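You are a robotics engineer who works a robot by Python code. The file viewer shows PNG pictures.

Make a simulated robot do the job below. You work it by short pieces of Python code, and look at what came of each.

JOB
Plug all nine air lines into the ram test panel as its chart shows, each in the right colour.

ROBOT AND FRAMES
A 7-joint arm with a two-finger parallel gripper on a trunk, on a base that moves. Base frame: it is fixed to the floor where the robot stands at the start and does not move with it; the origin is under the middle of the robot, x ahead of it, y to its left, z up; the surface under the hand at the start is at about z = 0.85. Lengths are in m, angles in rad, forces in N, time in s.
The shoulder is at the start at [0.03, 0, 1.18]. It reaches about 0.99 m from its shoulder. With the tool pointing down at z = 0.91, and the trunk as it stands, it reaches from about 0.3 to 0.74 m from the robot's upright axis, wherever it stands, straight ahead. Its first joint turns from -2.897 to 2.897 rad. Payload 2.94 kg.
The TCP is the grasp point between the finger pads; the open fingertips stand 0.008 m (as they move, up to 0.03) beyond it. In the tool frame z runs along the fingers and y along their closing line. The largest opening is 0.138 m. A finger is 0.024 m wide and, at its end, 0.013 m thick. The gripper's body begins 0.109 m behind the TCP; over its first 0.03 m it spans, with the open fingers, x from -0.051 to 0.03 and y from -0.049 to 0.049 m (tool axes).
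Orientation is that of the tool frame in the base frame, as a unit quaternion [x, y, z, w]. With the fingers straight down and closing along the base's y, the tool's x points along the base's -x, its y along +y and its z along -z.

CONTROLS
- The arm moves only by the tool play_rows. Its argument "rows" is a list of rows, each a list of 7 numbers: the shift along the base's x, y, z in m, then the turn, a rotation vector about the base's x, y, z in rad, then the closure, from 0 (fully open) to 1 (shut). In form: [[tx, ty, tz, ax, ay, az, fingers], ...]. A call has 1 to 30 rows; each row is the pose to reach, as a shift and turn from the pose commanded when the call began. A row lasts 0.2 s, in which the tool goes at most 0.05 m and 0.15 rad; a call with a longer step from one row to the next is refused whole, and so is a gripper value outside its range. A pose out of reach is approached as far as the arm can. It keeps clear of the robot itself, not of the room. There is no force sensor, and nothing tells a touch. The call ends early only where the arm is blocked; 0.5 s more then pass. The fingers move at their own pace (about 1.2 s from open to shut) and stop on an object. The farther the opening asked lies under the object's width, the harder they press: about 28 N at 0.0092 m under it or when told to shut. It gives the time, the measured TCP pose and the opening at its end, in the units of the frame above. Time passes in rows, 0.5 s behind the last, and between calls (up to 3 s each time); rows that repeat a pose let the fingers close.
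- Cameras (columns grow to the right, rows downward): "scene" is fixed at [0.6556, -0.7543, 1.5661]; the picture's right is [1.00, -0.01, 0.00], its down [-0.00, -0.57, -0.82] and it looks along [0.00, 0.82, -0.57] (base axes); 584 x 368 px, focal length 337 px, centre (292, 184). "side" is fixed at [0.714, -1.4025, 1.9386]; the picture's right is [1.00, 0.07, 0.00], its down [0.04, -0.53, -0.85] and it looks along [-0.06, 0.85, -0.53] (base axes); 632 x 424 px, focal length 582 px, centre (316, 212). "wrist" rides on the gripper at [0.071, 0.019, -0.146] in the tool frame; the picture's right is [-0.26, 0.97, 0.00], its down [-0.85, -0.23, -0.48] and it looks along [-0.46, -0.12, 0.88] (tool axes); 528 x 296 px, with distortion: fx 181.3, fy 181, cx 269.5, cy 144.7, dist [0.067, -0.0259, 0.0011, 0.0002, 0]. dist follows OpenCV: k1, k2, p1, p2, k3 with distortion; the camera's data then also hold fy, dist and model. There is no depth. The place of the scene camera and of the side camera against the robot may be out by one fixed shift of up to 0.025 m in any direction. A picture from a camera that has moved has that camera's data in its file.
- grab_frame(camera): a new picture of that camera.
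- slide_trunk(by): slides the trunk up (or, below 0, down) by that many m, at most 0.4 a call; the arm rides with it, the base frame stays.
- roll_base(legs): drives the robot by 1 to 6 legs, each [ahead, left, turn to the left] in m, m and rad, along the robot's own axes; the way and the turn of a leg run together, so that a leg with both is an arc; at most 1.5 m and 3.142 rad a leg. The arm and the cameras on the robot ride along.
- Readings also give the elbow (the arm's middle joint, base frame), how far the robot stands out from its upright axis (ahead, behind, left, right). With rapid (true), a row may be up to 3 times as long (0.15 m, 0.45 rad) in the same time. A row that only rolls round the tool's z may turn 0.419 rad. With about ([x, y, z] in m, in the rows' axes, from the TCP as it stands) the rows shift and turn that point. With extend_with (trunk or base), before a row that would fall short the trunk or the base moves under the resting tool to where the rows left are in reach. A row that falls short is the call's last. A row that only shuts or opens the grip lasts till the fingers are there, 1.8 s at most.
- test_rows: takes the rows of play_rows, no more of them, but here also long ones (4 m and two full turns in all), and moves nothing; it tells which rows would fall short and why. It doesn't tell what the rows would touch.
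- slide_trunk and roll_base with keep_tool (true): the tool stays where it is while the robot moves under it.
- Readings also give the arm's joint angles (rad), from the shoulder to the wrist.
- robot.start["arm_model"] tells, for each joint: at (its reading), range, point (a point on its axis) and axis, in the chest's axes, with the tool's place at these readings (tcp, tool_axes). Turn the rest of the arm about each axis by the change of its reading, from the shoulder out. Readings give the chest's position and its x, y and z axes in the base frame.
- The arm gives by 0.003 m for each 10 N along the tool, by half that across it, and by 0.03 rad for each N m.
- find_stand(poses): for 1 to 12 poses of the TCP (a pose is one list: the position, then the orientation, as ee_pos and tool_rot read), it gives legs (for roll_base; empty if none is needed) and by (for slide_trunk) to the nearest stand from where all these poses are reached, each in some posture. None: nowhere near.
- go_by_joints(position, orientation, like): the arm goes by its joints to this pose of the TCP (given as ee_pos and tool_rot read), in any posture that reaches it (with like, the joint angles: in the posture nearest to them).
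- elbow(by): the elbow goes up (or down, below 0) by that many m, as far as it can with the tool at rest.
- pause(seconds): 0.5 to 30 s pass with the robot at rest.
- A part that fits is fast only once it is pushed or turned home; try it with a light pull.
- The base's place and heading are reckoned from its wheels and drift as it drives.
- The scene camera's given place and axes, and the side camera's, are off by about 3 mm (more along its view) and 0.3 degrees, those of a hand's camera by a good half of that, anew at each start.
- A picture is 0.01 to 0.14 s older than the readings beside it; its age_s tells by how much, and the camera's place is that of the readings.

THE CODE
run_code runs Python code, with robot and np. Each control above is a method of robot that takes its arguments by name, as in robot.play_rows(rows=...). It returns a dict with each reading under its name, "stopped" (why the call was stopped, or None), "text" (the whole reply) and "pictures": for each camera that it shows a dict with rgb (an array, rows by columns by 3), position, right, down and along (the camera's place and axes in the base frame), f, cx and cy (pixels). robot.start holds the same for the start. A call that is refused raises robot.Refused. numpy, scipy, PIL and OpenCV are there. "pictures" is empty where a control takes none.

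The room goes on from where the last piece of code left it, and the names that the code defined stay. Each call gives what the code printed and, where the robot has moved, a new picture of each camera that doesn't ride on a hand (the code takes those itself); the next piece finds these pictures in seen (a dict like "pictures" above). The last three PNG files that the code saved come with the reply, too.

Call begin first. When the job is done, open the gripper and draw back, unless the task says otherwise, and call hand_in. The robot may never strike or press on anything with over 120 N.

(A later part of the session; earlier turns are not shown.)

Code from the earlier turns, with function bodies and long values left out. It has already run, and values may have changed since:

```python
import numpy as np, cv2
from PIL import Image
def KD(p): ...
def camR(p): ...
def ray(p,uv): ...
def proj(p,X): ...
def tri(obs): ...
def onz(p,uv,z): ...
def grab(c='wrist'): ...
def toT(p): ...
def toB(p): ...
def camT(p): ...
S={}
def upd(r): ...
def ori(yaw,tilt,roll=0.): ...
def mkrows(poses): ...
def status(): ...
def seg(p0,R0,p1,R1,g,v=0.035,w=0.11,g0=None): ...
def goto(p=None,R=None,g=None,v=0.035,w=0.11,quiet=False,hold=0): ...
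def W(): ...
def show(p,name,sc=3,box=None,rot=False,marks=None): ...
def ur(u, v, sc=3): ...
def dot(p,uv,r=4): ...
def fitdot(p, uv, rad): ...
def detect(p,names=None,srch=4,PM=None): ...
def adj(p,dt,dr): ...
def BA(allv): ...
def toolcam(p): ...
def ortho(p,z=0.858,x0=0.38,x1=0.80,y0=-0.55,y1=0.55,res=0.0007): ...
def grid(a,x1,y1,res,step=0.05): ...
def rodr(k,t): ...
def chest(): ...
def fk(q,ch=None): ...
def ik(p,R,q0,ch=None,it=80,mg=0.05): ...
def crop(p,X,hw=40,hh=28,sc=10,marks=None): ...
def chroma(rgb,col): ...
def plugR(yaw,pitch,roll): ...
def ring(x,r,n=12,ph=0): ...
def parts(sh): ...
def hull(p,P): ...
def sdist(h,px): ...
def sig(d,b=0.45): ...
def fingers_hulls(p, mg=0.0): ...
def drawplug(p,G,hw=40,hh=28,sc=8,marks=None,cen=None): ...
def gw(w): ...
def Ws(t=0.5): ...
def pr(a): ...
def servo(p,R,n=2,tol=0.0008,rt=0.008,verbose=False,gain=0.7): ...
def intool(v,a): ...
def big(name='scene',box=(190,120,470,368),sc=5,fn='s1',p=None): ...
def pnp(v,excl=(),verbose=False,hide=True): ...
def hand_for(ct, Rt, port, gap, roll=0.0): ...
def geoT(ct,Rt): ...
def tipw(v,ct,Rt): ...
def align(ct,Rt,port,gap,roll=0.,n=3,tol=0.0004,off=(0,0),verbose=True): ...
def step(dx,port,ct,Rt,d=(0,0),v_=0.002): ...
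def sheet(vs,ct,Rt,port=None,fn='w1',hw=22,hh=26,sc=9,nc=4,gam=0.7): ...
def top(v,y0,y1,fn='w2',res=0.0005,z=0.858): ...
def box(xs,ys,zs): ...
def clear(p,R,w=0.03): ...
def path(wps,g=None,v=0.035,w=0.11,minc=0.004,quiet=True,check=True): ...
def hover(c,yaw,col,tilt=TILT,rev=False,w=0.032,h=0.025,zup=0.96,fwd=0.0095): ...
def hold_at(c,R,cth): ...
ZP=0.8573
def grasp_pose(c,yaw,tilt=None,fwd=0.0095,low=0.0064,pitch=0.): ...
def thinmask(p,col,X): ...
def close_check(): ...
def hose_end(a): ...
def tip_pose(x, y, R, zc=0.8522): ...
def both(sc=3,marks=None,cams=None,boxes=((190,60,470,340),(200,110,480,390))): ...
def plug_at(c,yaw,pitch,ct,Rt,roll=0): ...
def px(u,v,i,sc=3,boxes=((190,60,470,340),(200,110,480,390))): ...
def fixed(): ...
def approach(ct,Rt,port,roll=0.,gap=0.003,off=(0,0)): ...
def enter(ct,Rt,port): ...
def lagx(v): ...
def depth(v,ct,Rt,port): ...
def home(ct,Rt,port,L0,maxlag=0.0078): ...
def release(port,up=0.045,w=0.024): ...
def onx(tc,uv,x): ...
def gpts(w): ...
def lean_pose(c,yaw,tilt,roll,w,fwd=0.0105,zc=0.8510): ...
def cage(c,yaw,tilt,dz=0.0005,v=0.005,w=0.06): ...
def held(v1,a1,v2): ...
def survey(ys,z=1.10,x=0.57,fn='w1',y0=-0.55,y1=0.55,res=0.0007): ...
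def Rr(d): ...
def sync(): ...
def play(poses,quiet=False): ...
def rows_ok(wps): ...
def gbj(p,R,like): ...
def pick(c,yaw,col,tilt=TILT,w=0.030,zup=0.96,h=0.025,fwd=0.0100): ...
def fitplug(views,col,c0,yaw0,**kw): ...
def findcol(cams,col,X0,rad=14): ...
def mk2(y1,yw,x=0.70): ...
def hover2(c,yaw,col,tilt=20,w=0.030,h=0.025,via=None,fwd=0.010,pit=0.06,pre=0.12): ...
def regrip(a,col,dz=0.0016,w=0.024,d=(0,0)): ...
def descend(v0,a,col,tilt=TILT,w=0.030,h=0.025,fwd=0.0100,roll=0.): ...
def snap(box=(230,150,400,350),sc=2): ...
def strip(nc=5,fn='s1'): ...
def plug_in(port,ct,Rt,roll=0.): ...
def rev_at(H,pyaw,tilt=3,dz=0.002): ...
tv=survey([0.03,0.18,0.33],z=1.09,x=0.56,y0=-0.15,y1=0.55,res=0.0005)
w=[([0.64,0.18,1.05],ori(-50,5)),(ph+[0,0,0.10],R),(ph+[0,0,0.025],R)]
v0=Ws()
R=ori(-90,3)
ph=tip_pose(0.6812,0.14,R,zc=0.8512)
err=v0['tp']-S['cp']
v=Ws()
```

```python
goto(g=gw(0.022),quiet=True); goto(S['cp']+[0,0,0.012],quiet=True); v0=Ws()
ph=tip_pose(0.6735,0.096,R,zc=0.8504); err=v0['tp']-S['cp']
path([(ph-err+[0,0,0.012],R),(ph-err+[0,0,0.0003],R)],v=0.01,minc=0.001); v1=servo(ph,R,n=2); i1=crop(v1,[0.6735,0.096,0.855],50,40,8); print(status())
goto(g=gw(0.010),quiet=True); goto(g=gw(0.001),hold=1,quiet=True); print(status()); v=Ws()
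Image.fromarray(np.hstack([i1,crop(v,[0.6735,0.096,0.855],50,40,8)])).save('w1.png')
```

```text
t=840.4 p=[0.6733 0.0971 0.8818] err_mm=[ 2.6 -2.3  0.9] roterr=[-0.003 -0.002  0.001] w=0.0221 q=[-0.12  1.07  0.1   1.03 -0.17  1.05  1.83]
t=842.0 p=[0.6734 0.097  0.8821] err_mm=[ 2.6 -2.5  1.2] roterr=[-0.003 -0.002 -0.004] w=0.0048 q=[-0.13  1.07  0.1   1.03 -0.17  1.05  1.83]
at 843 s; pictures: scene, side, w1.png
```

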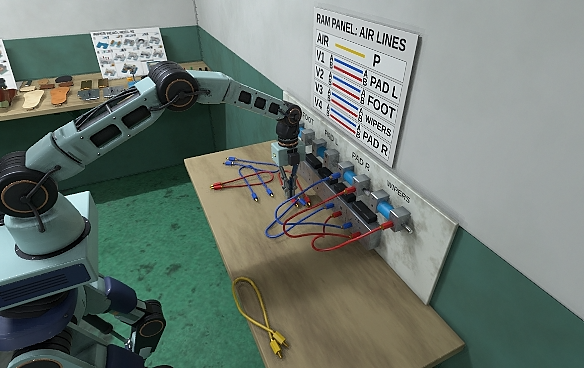

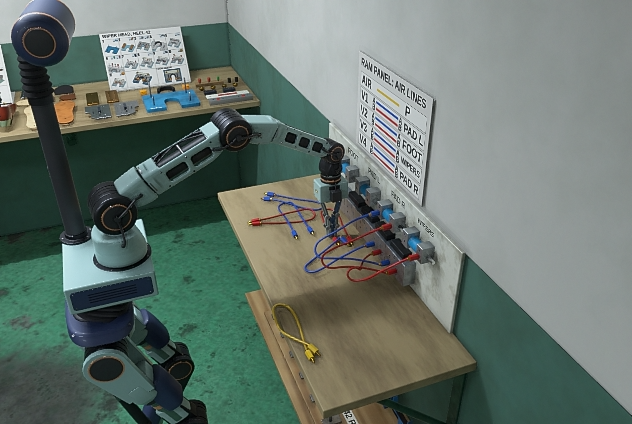

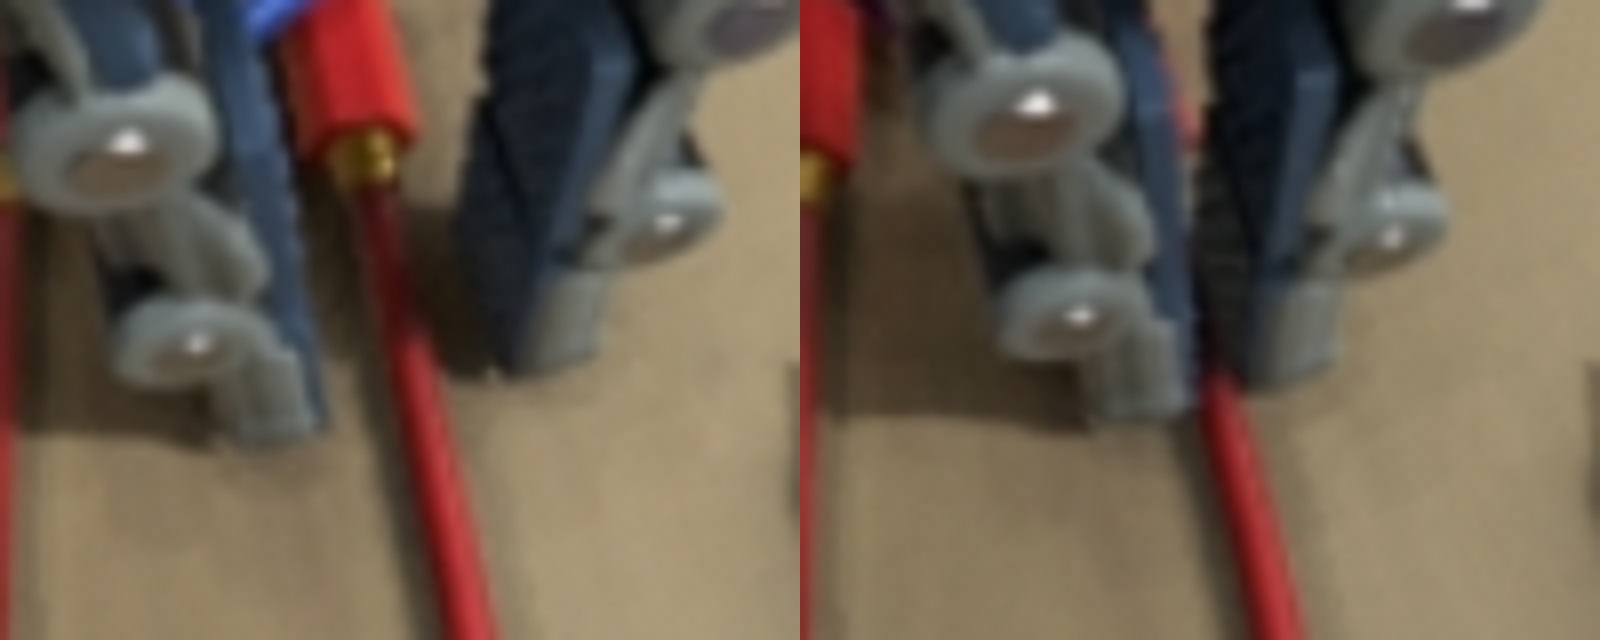

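```python
path([(S['cp']+[-0.004,0.012,0.0015],None),(S['cp']+[-0.018,0.034,0.0015],None)],v=0.005,minc=0.001); print(status())
goto(g=gw(0.028),quiet=True); path([(S['cp']+[-0.005,-0.03,0.035],ori(-92,15))],v=0.012)
v=Ws(); show(v,'w1',rot=True,sc=3); top(v,-0.05,0.25,'w2',res=0.0004)
```

```text
t=844.6 p=[0.6542 0.1322 0.8823] err_mm=[ 1.4 -1.2 -0.1] roterr=[-0.004 -0.005 -0.005] w=0.0048 q=[-0.18  1.03  0.1   1.1  -0.16  1.02  1.89]
at 847 s; pictures: scene, side, w1.png, w2.png
```

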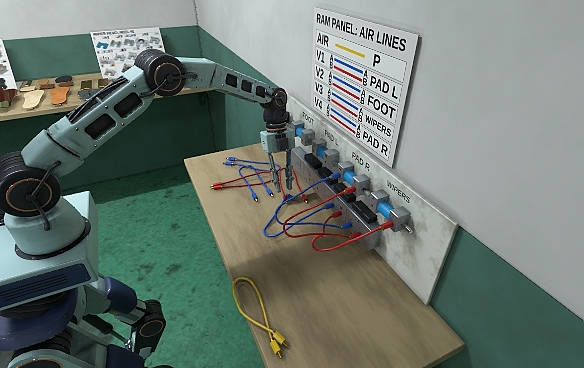

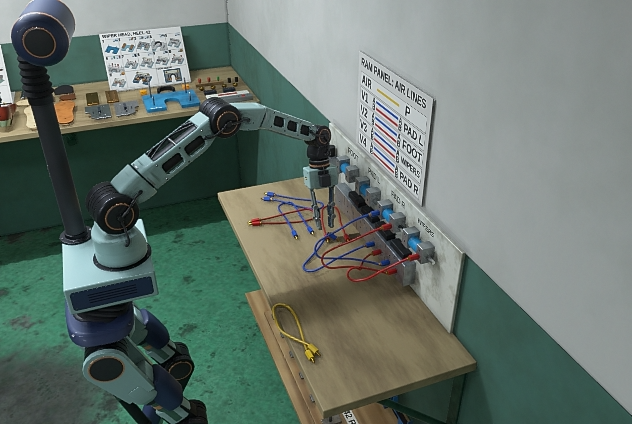

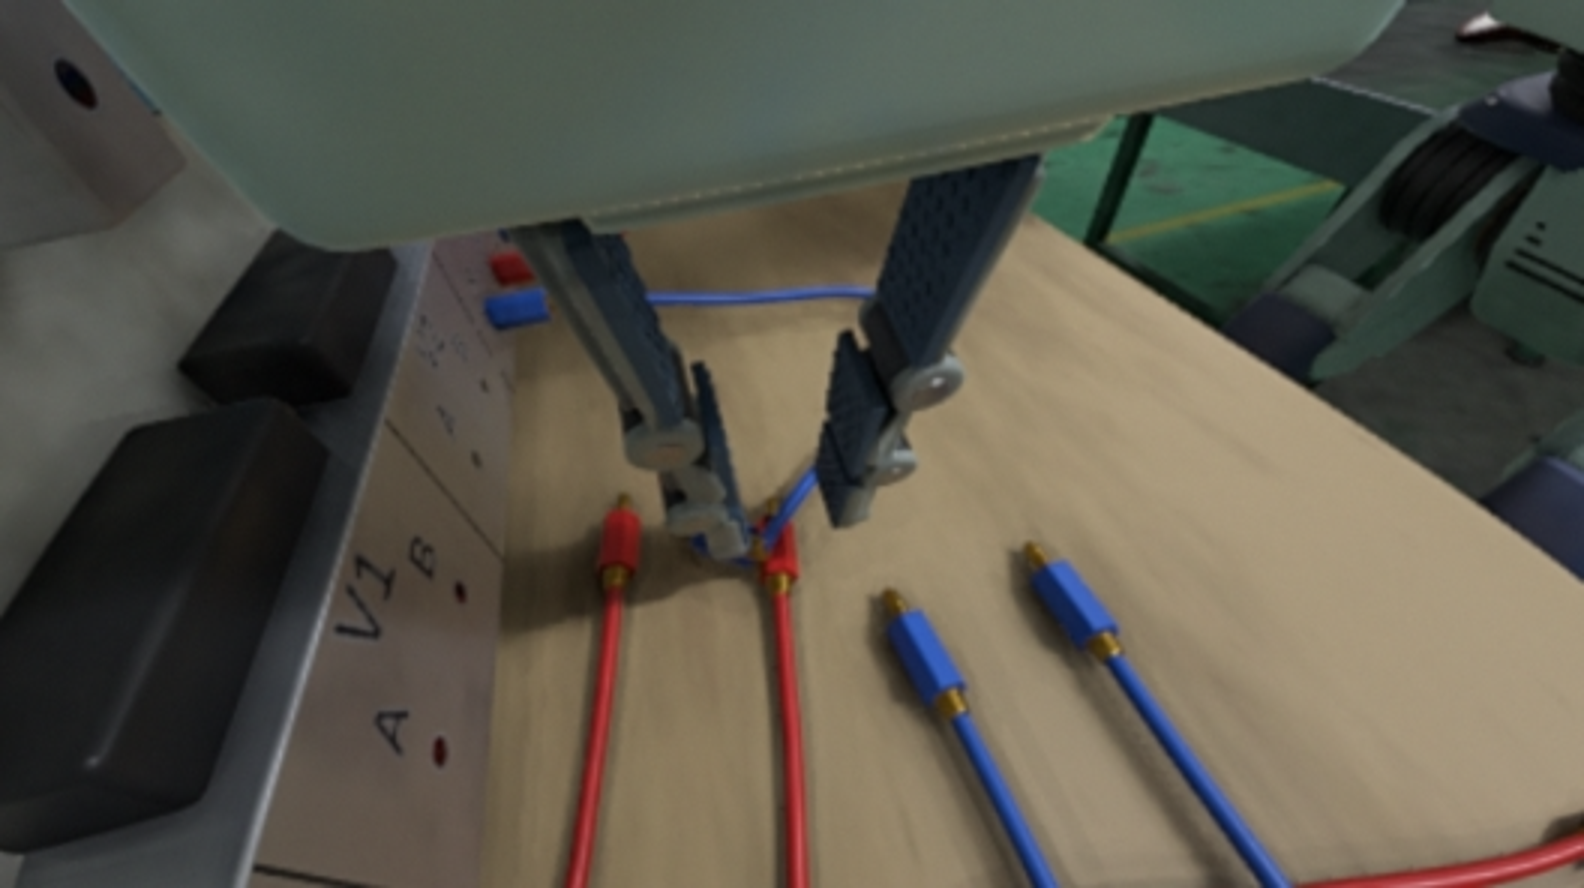

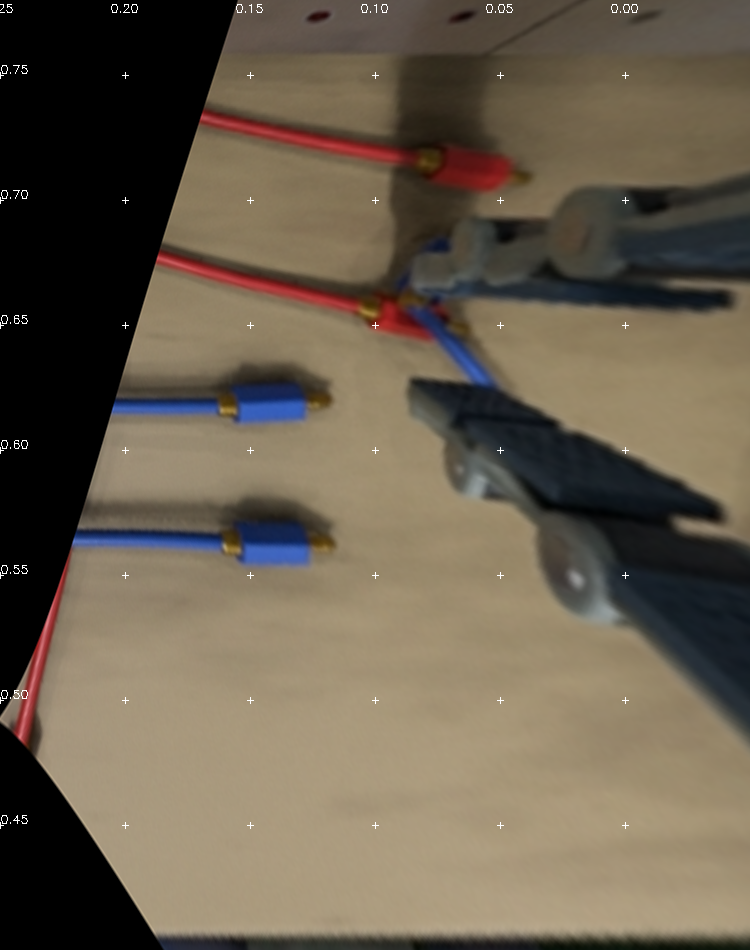

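```python
path([([0.64,0.085,0.95],ori(-40,15))],v=0.02); goto(g=gw(0.08),quiet=True)
v=pnp(Ws()); Image.fromarray(crop(v,[0.67,0.08,0.86],70,50,9)).save('w1.png'); Image.fromarray(grid(ortho(v,0.860,0.60,0.76,0.0,0.18,0.0002),0.76,0.18,0.0002,0.02)).save('w2.png')
```

```text
at 851 s; pictures: scene, side, w1.png, w2.png
```

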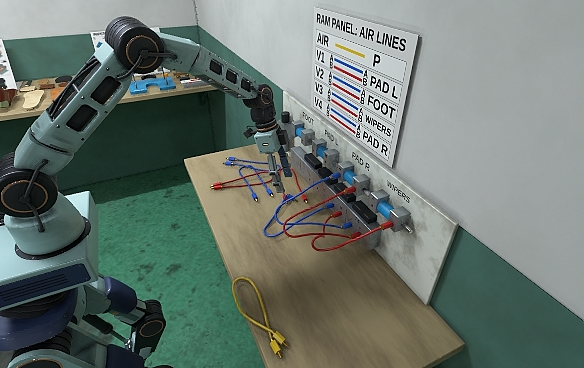

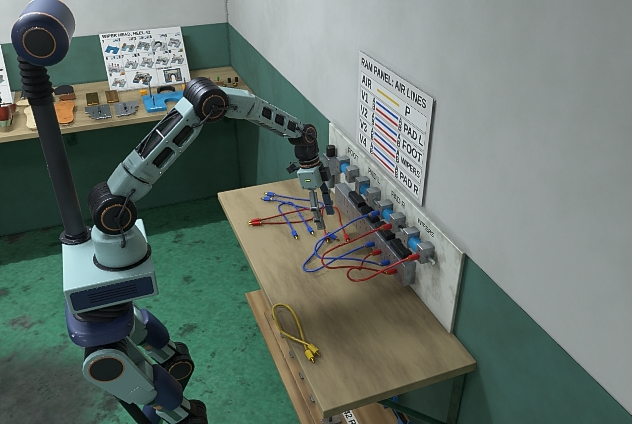

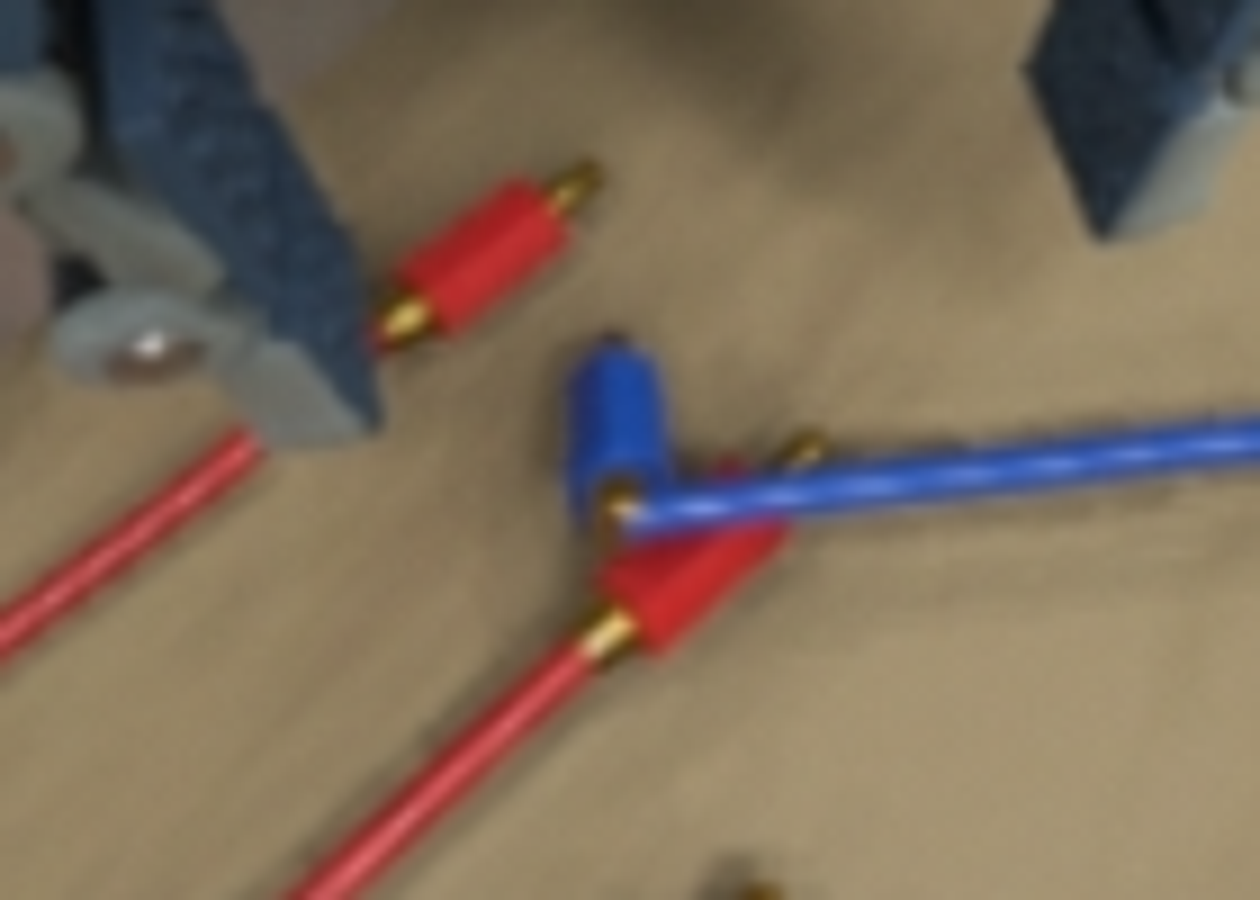

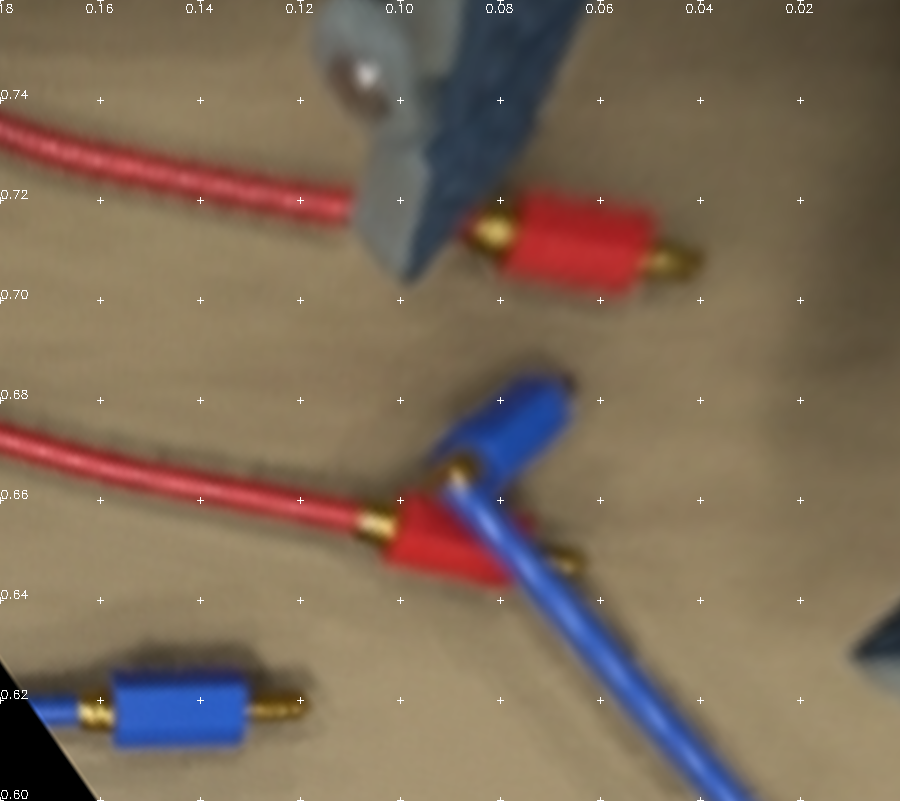

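```python
goto(g=gw(0.022),quiet=True)
R=ori(39,10); ph=tip_pose(0.621,0.0535,R,zc=0.854)
path([([0.62,0.06,0.95],ori(0,10)),(ph+[0,0,0.03],R)],v=0.02); v0=Ws(); i0=crop(v0,[0.621,0.0535,0.866],50,40,8,marks=proj(v0,[[0.621,0.0535,0.866]]))
Image.fromarray(i0).save('w1.png'); print(status())
```

```text
t=855.7 p=[0.6194 0.0494 0.9172] err_mm=[ 2.5 -0.9  1.6] roterr=[-0.004 -0.    -0.004] w=0.0221 q=[ 0.42  0.87  0.68  1.56 -0.6   0.77 -0.23]
at 856 s; pictures: scene, side, w1.png
```

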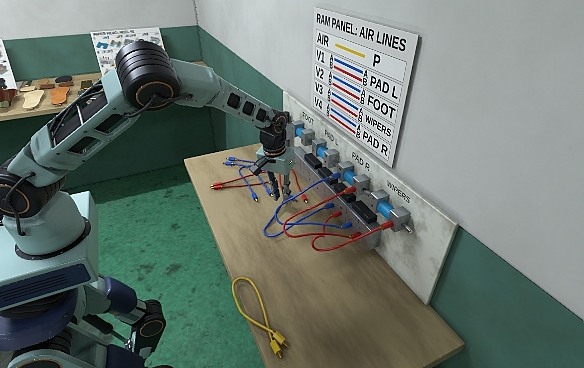

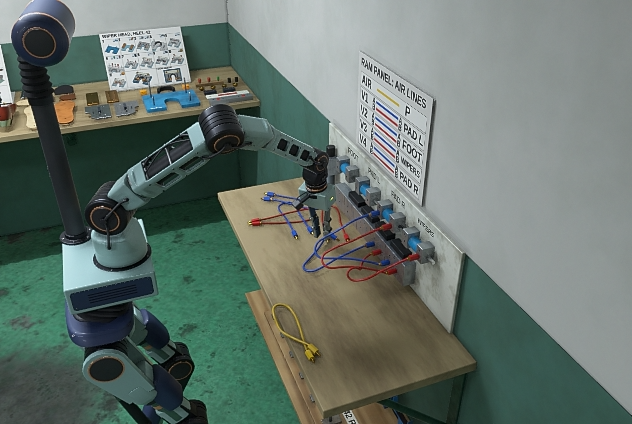

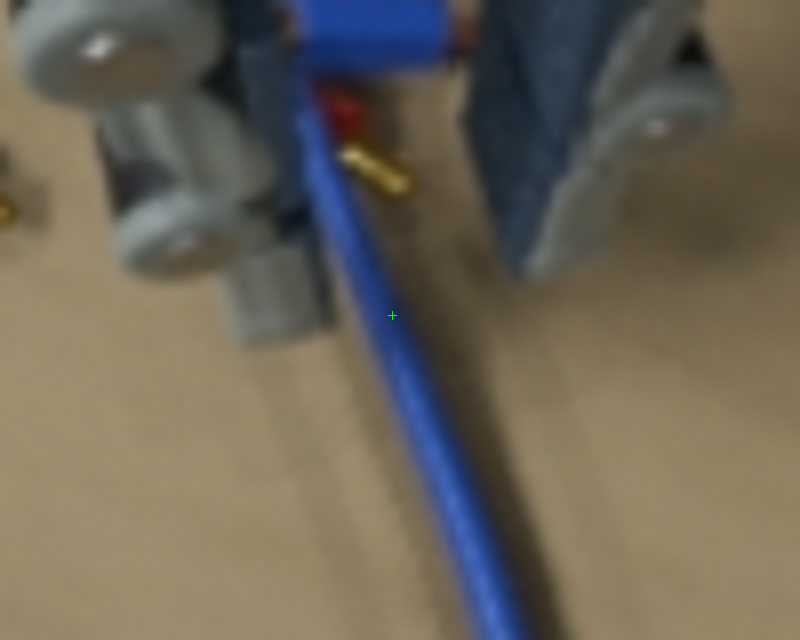

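```python
err=v0['tp']-S['cp']; path([(ph-err+[-0.0006,0.0008,0],R)],v=0.01,minc=0.001)
goto(g=gw(0.010),quiet=True); goto(g=gw(0.0005),hold=1,quiet=True); print(status())
if S['w']>0.003:
    path([(S['cp']+[0,0,0.055],None)],v=0.01); v=Ws(); i1=show(v,None,rot=True,sc=2)
    R2_=ori(12,10); p2=tip_pose(0.665,-0.003,R2_,zc=0.905); print(clear(p2,R2_,0.006))
    path([(p2,R2_)],v=0.01,w=0.06); upd(robot.pause(seconds=1)); v=Ws(); Image.fromarray(np.vstack([i1,show(v,None,rot=True,sc=2)])).save('w1.png'); print(status())
    B3=((250,160,370,260),(290,200,410,300)); Image.fromarray(both(6,None,None,B3)).save('s1.png')
```

```text
t=858.6 p=[0.6155 0.0513 0.8836] err_mm=[ 1.9 -1.  -0.7] roterr=[-0.004 -0.    -0.004] w=0.006 q=[ 0.39  0.92  0.64  1.58 -0.62  0.7  -0.2 ]
(0.0528, 'mod')
t=864.3 p=[ 0.6613 -0.0051  0.9368] err_mm=[ 1.4 -1.1  0.2] roterr=[-0.001 -0.001  0.002] w=0.0 q=[ 0.35  0.87  0.53  1.4  -0.5   0.83  0.08]
at 864 s; pictures: scene, side, w1.png, s1.png
```

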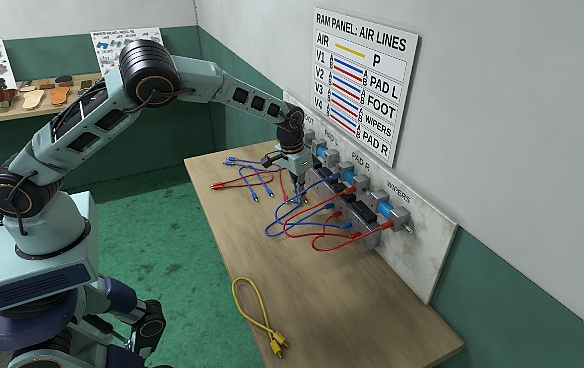

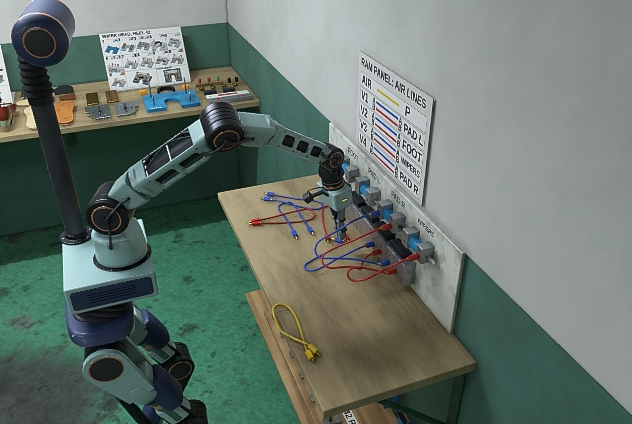

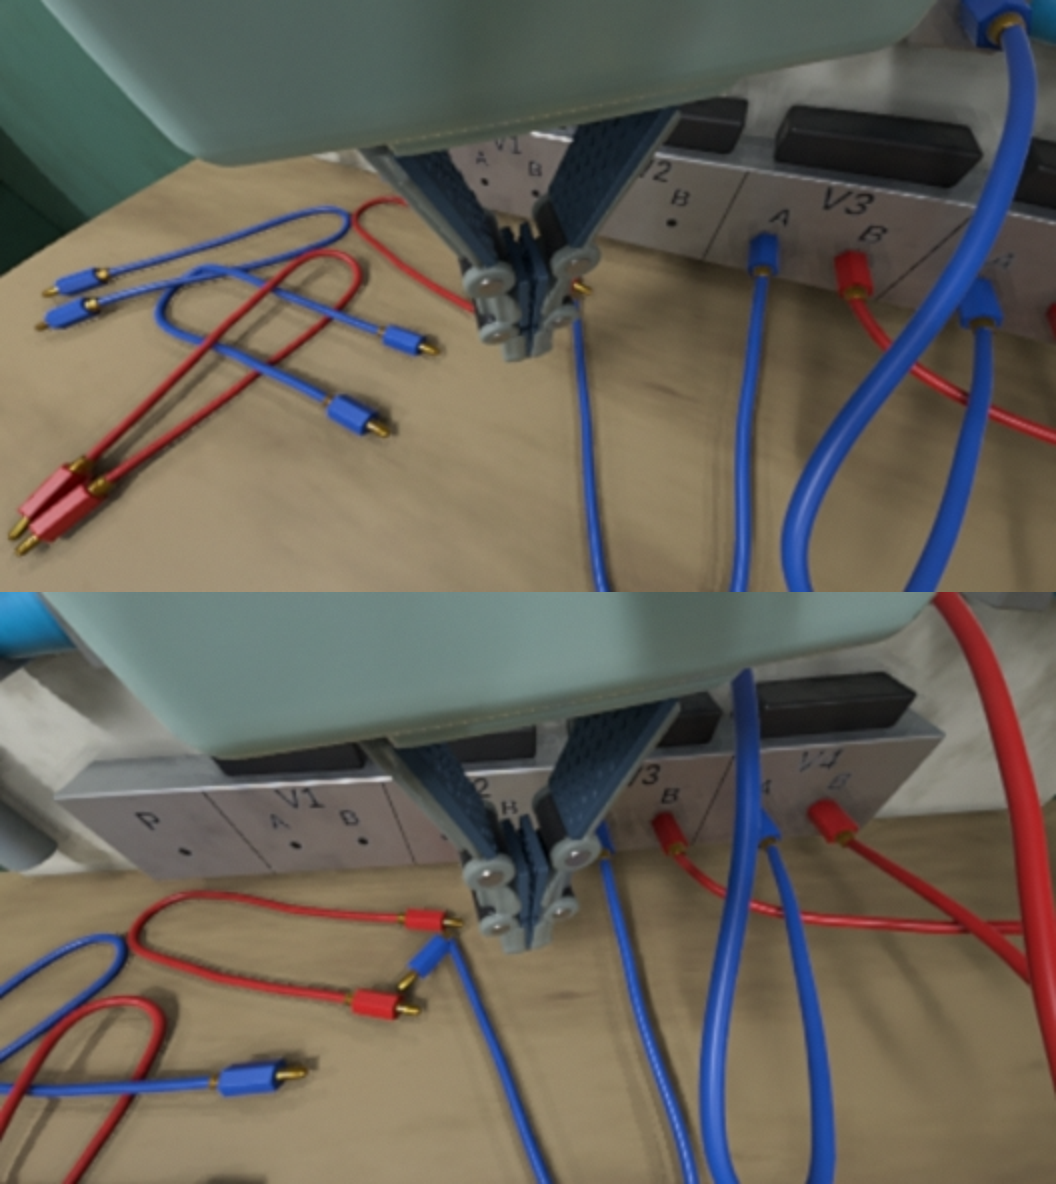

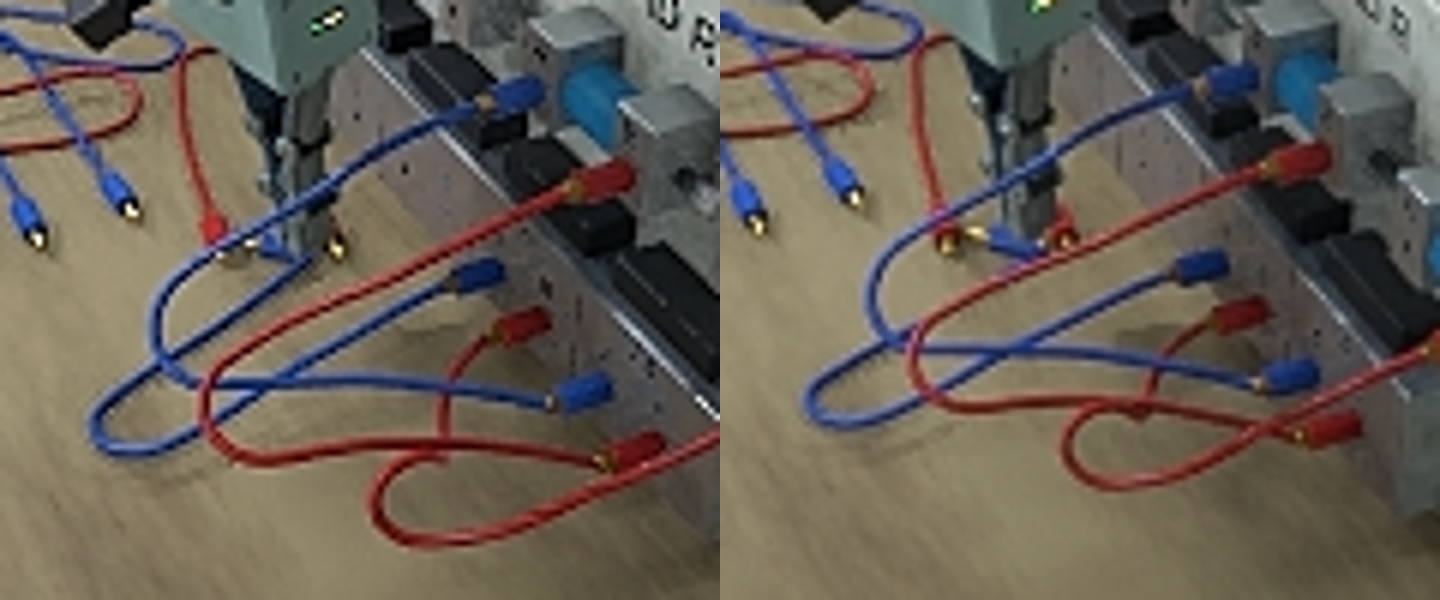

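```python
path([([0.645,0.06,0.96],ori(-10,10)),([0.65,0.10,0.93],ori(-90,18))],v=0.02); goto(g=gw(0.07),quiet=True)
v=pnp(Ws()); Image.fromarray(crop(v,[0.67,0.08,0.86],70,50,9)).save('w1.png'); Image.fromarray(grid(ortho(v,0.8585,0.60,0.76,0.0,0.18,0.0002),0.76,0.18,0.0002,0.02)).save('w2.png'); print(status())
```

```text
t=869.6 p=[0.652  0.0992 0.9289] err_mm=[ 2.  -0.8 -1.1] roterr=[ 0.001 -0.003 -0.003] w=0.0702 q=[-0.29  1.01  0.    1.05 -0.32  1.2   2.  ]
at 870 s; pictures: scene, side, w1.png, w2.png
```

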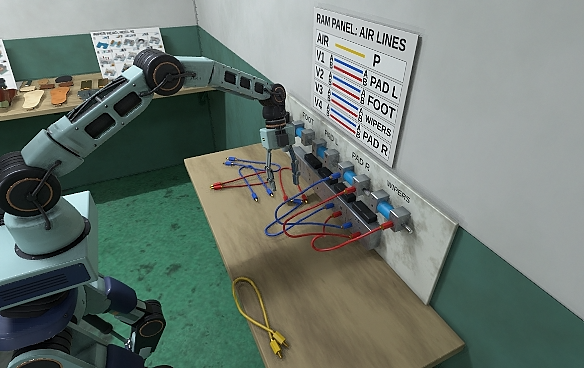

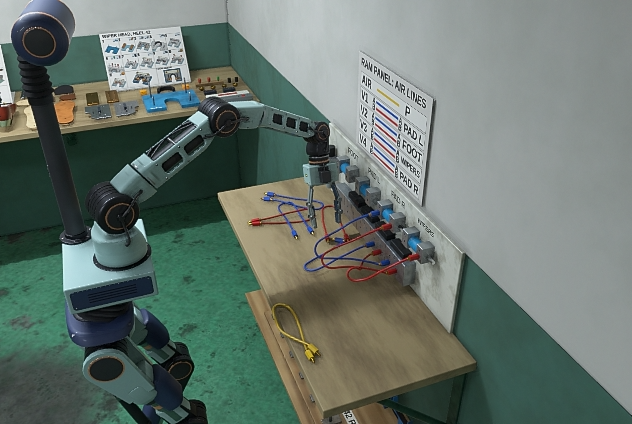

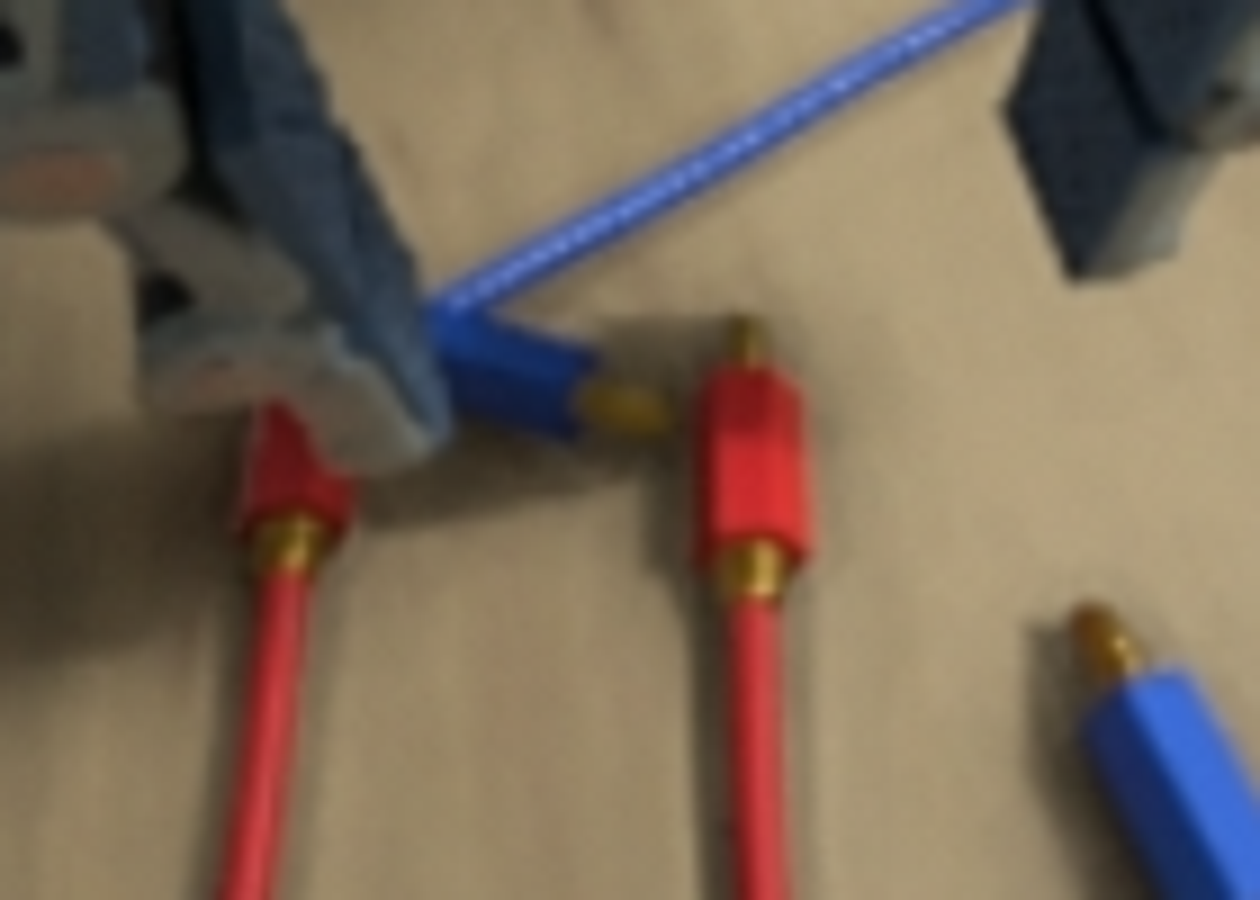

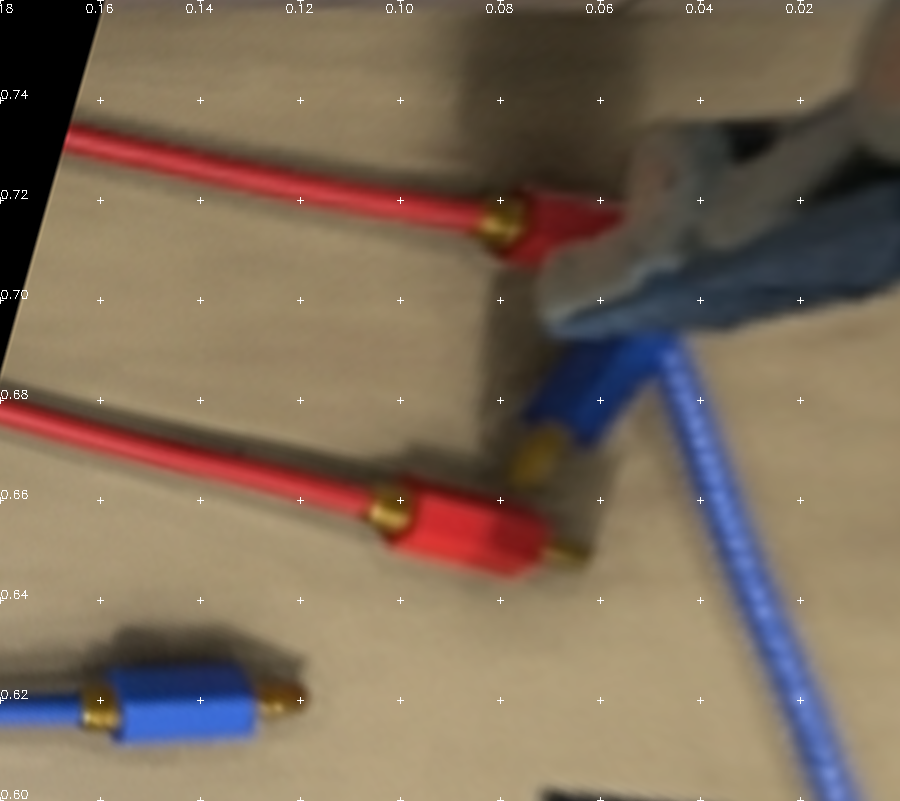

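```python
goto(g=gw(0.025),quiet=True); c=np.array([0.6545,0.086,ZP])
v0,a,G=hover2(c,-103,'r',tilt=3,w=0.025,pre=0.001,fwd=0.004)
p,R=grasp_pose(a[:3],np.degrees(a[3]),3,fwd=0.004); print(clear(p,R,0.025))
```

```text
clear at grasp (0.0256, 'cam')
c=[0.6544 0.087  0.8573] ypr=[-102.1   -0.     0.1] 0.098 t=873.1 p=[0.6581 0.0943 0.9068] err_mm=[ 1.4 -1.   0.3] roterr=[-0.004 -0.003  0.002] w=0.0253 q=[-0.13  1.    0.08  1.11 -0.13  1.06  2.04]
(0.0272, 'cam')
at 873 s; pictures: scene, side, w1.png, w2.png
```

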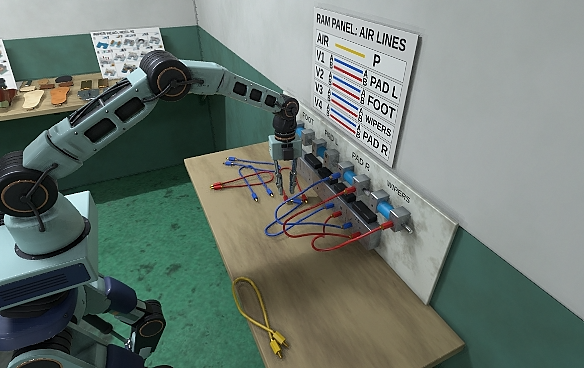

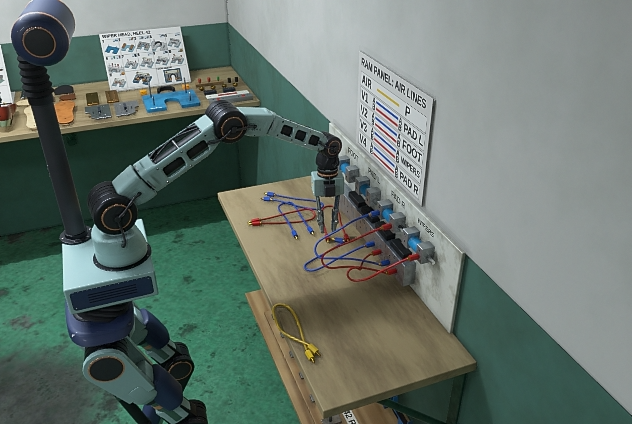

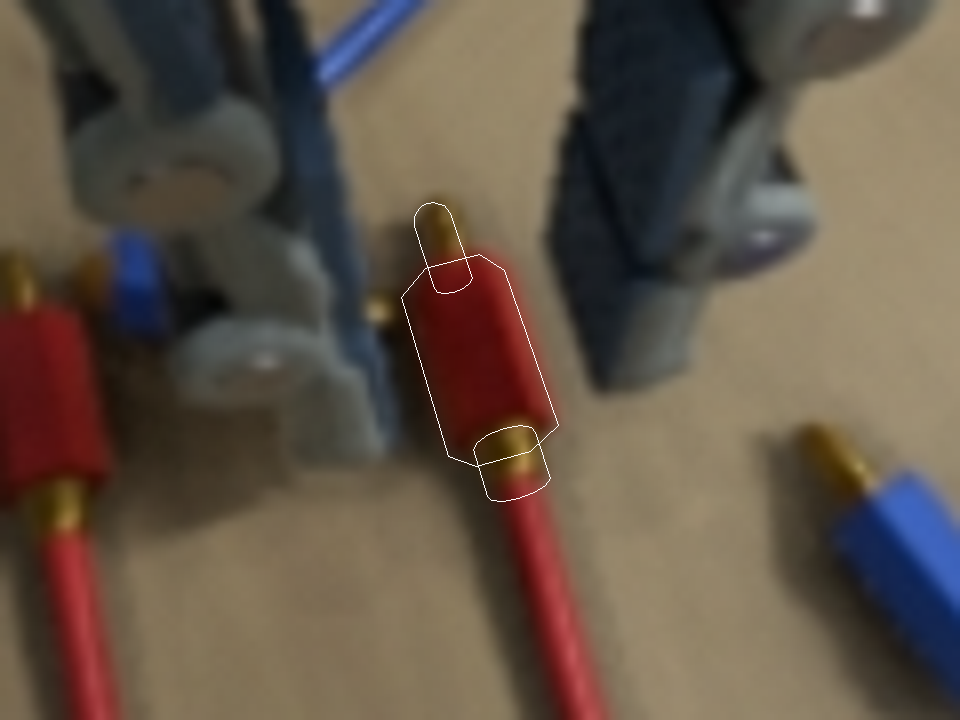

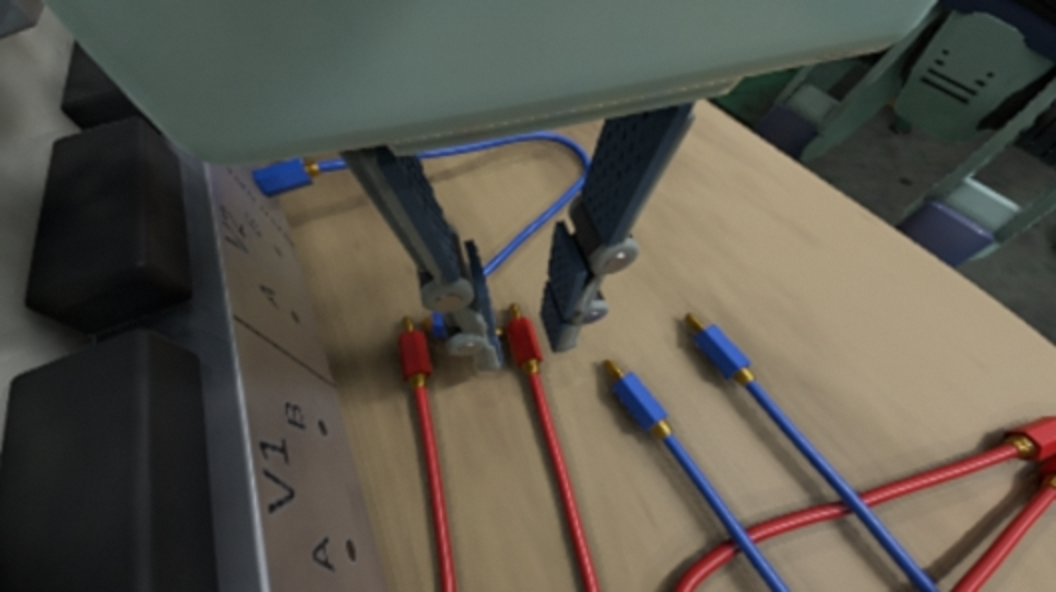

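```python
p,R=grasp_pose(a[:3],np.degrees(a[3]),3,fwd=0.002); p=p+[0,0,0.0004]; err=v0['tp']-S['cp']
path([(p-err+[0,0,0.012],R),(p-err+[0,0,0.0005],R)],v=0.01,minc=0.001); v1=servo(p,R,n=2); print(status(),(v1['tp']+v1['tR']@[.012,0,.03])[2])
a1,e,G1=fitplug([v1],'r',a[:3],np.degrees(a[3]),iters=(1.5,.8,.5)); print(pr(a1),intool(v1,a1)[0])
v2=close_check(); ct,Rt=held(v1,a1,v2); sheet([v1,v2],ct,Rt,hw=36,hh=36)
```

```text
t=877.0 p=[0.6544 0.0986 0.8824] err_mm=[ 0.3 -0.7  1.5] roterr=[-0.001  0.001 -0.002] w=0.0247 q=[-0.14  1.03  0.08  1.11 -0.13  1.02  2.03] 0.8510226704241796
c=[0.6554 0.0859 0.8573] ypr=[-105.2    0.     0. ] [-0.0105  0.0024  0.0249]
closed t=879.1 p=[0.6545 0.0986 0.8823] err_mm=[ 0.4 -0.8  1.4] roterr=[-0.001  0.001 -0.002] w=0.0159 q=[-0.14  1.03  0.08  1.11 -0.13  1.02  2.03]
at 879 s; pictures: scene, side, w1.png
```

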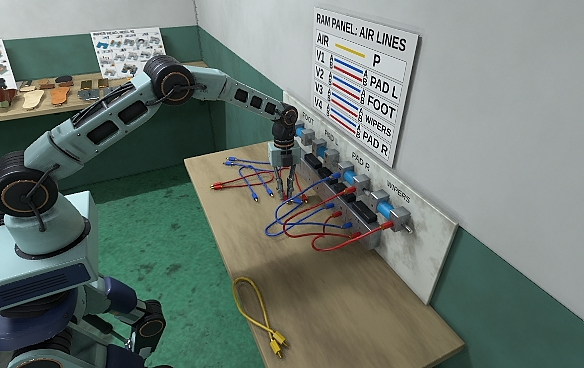

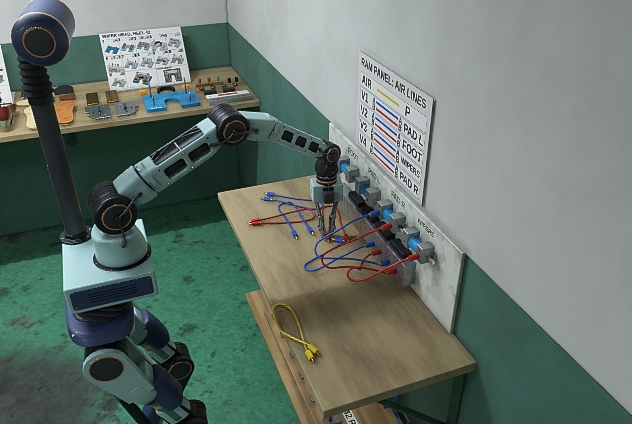

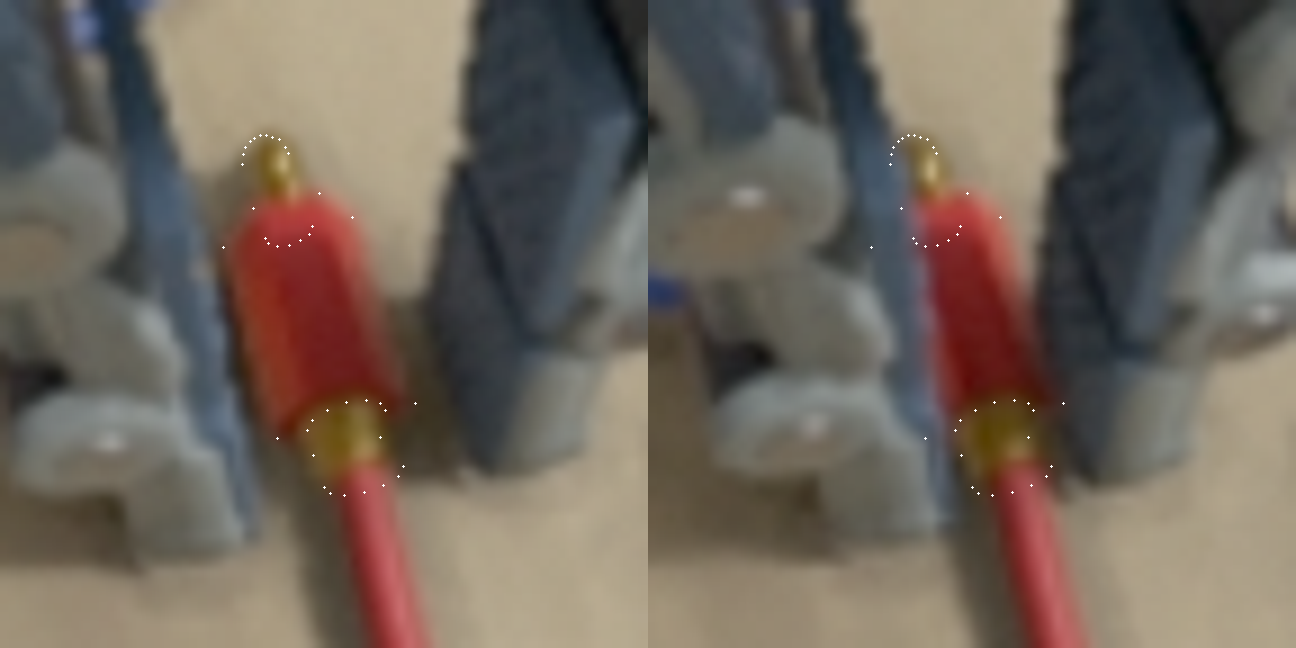

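```python
w=[plug_at([0.652,0.09,0.90],-100,0,ct,Rt),plug_at([0.645,0.11,1.0],-95,5,ct,Rt),plug_at([0.63,0.10,1.12],-90,12,ct,Rt),plug_at([0.62,0.07,1.22],-85,20,ct,Rt),plug_at([0.60,0.05,1.33],-70,25,ct,Rt)]
print(rows_ok(w),[clear(p,R,0.016) for p,R in w]); path(w,v=0.012,w=0.06); upd(robot.pause(seconds=1)); print(status())
B2=((190,40,400,290),(220,90,430,340)); Image.fromarray(both(3,None,None,B2)).save('s1.png')
```

```text
every row is in reach [(0.0342, 'cam'), (0.074, 'kn'), (0.1088, 'body'), (0.1219, 'body'), (0.1571, 'body')]
t=889.6 p=[0.5923 0.0684 1.3492] err_mm=[ 0.2 -1.1  2.2] roterr=[-0.001  0.    -0.006] w=0.0159 q=[-0.36  0.63 -0.03  0.56 -0.51  1.9   1.39]
at 890 s; pictures: scene, side, s1.png
```

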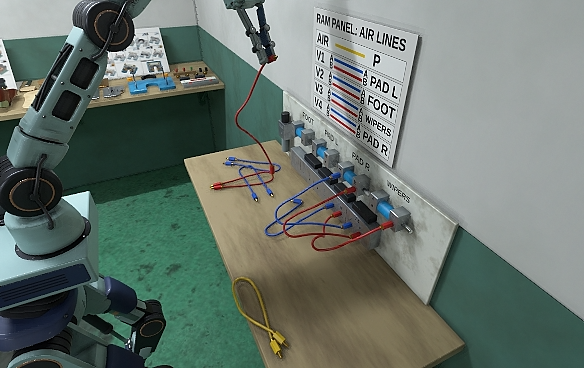

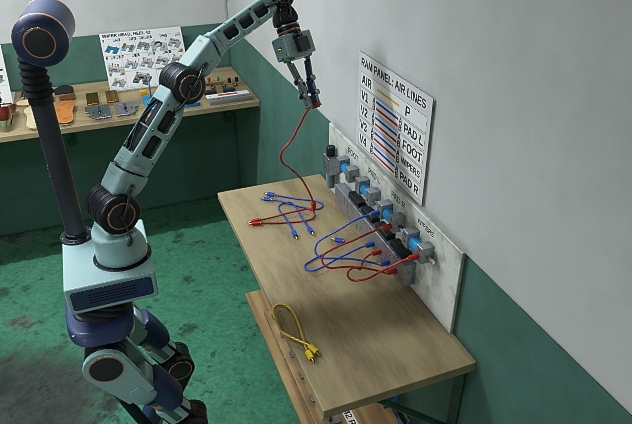

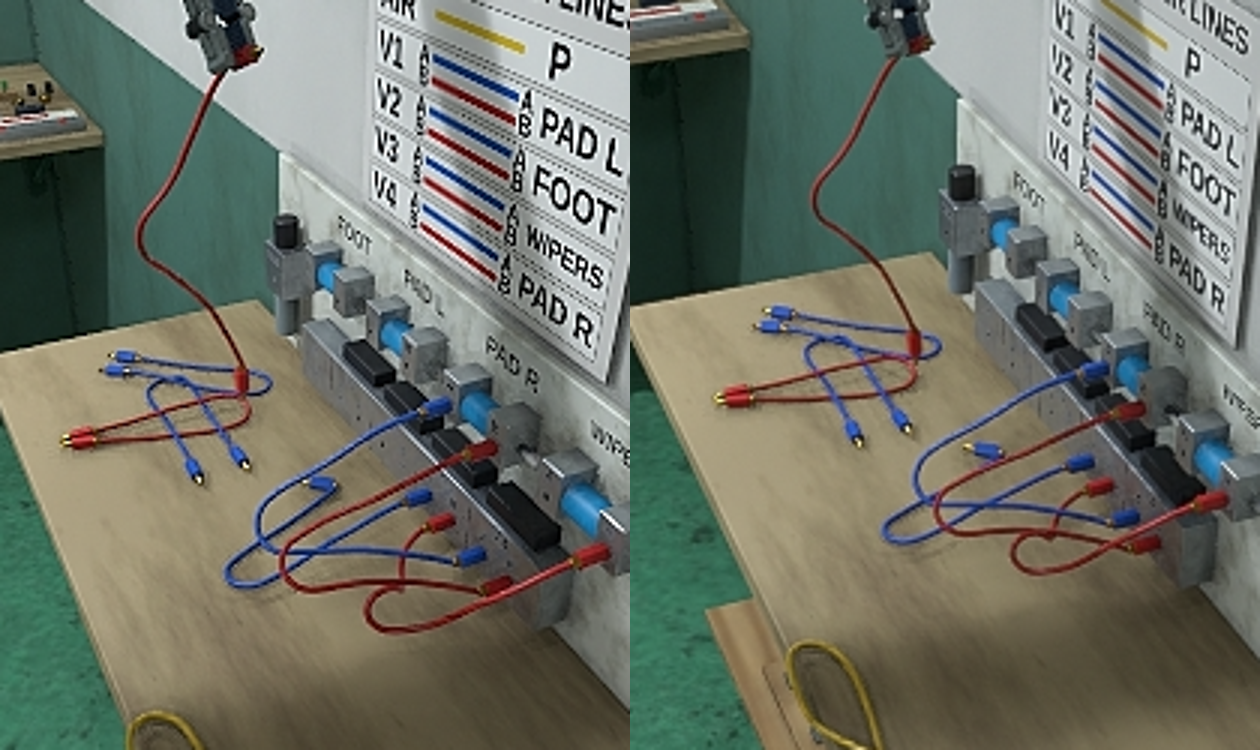

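```python
w=[plug_at([0.48,-0.06,1.37],-60,25,ct,Rt),plug_at([0.48,-0.38,1.37],-60,25,ct,Rt),plug_at([0.60,-0.49,1.29],-60,25,ct,Rt)]
w2=[plug_at([0.60,-0.49,1.25],-60,25,ct,Rt),plug_at([0.57,-0.455,1.20],-60,22,ct,Rt),plug_at([0.55,-0.45,1.10],-60,12,ct,Rt),plug_at([0.54,-0.45,0.97],-60,3,ct,Rt),plug_at([0.535,-0.45,0.87],-60,0,ct,Rt)]
t=rows_ok(w+w2); print(t)
if 'every' in t:
    path(w,v=0.014,w=0.06); upd(robot.pause(seconds=4)); ims=[]; bx=(230,190,420,368); snap(bx)
    for q_ in w2: path([q_],v=0.008,w=0.04); snap(bx)
    strip(3); print(status())
```

```text
would fall short: row 3 (row 3: the arm is stretched; short by 0.03 m and 0.0 rad; another posture of the arm reaches the last pose; with extend_with the robot looks for a place from which the rows are in reach)
at 893 s; pictures: scene, side
```

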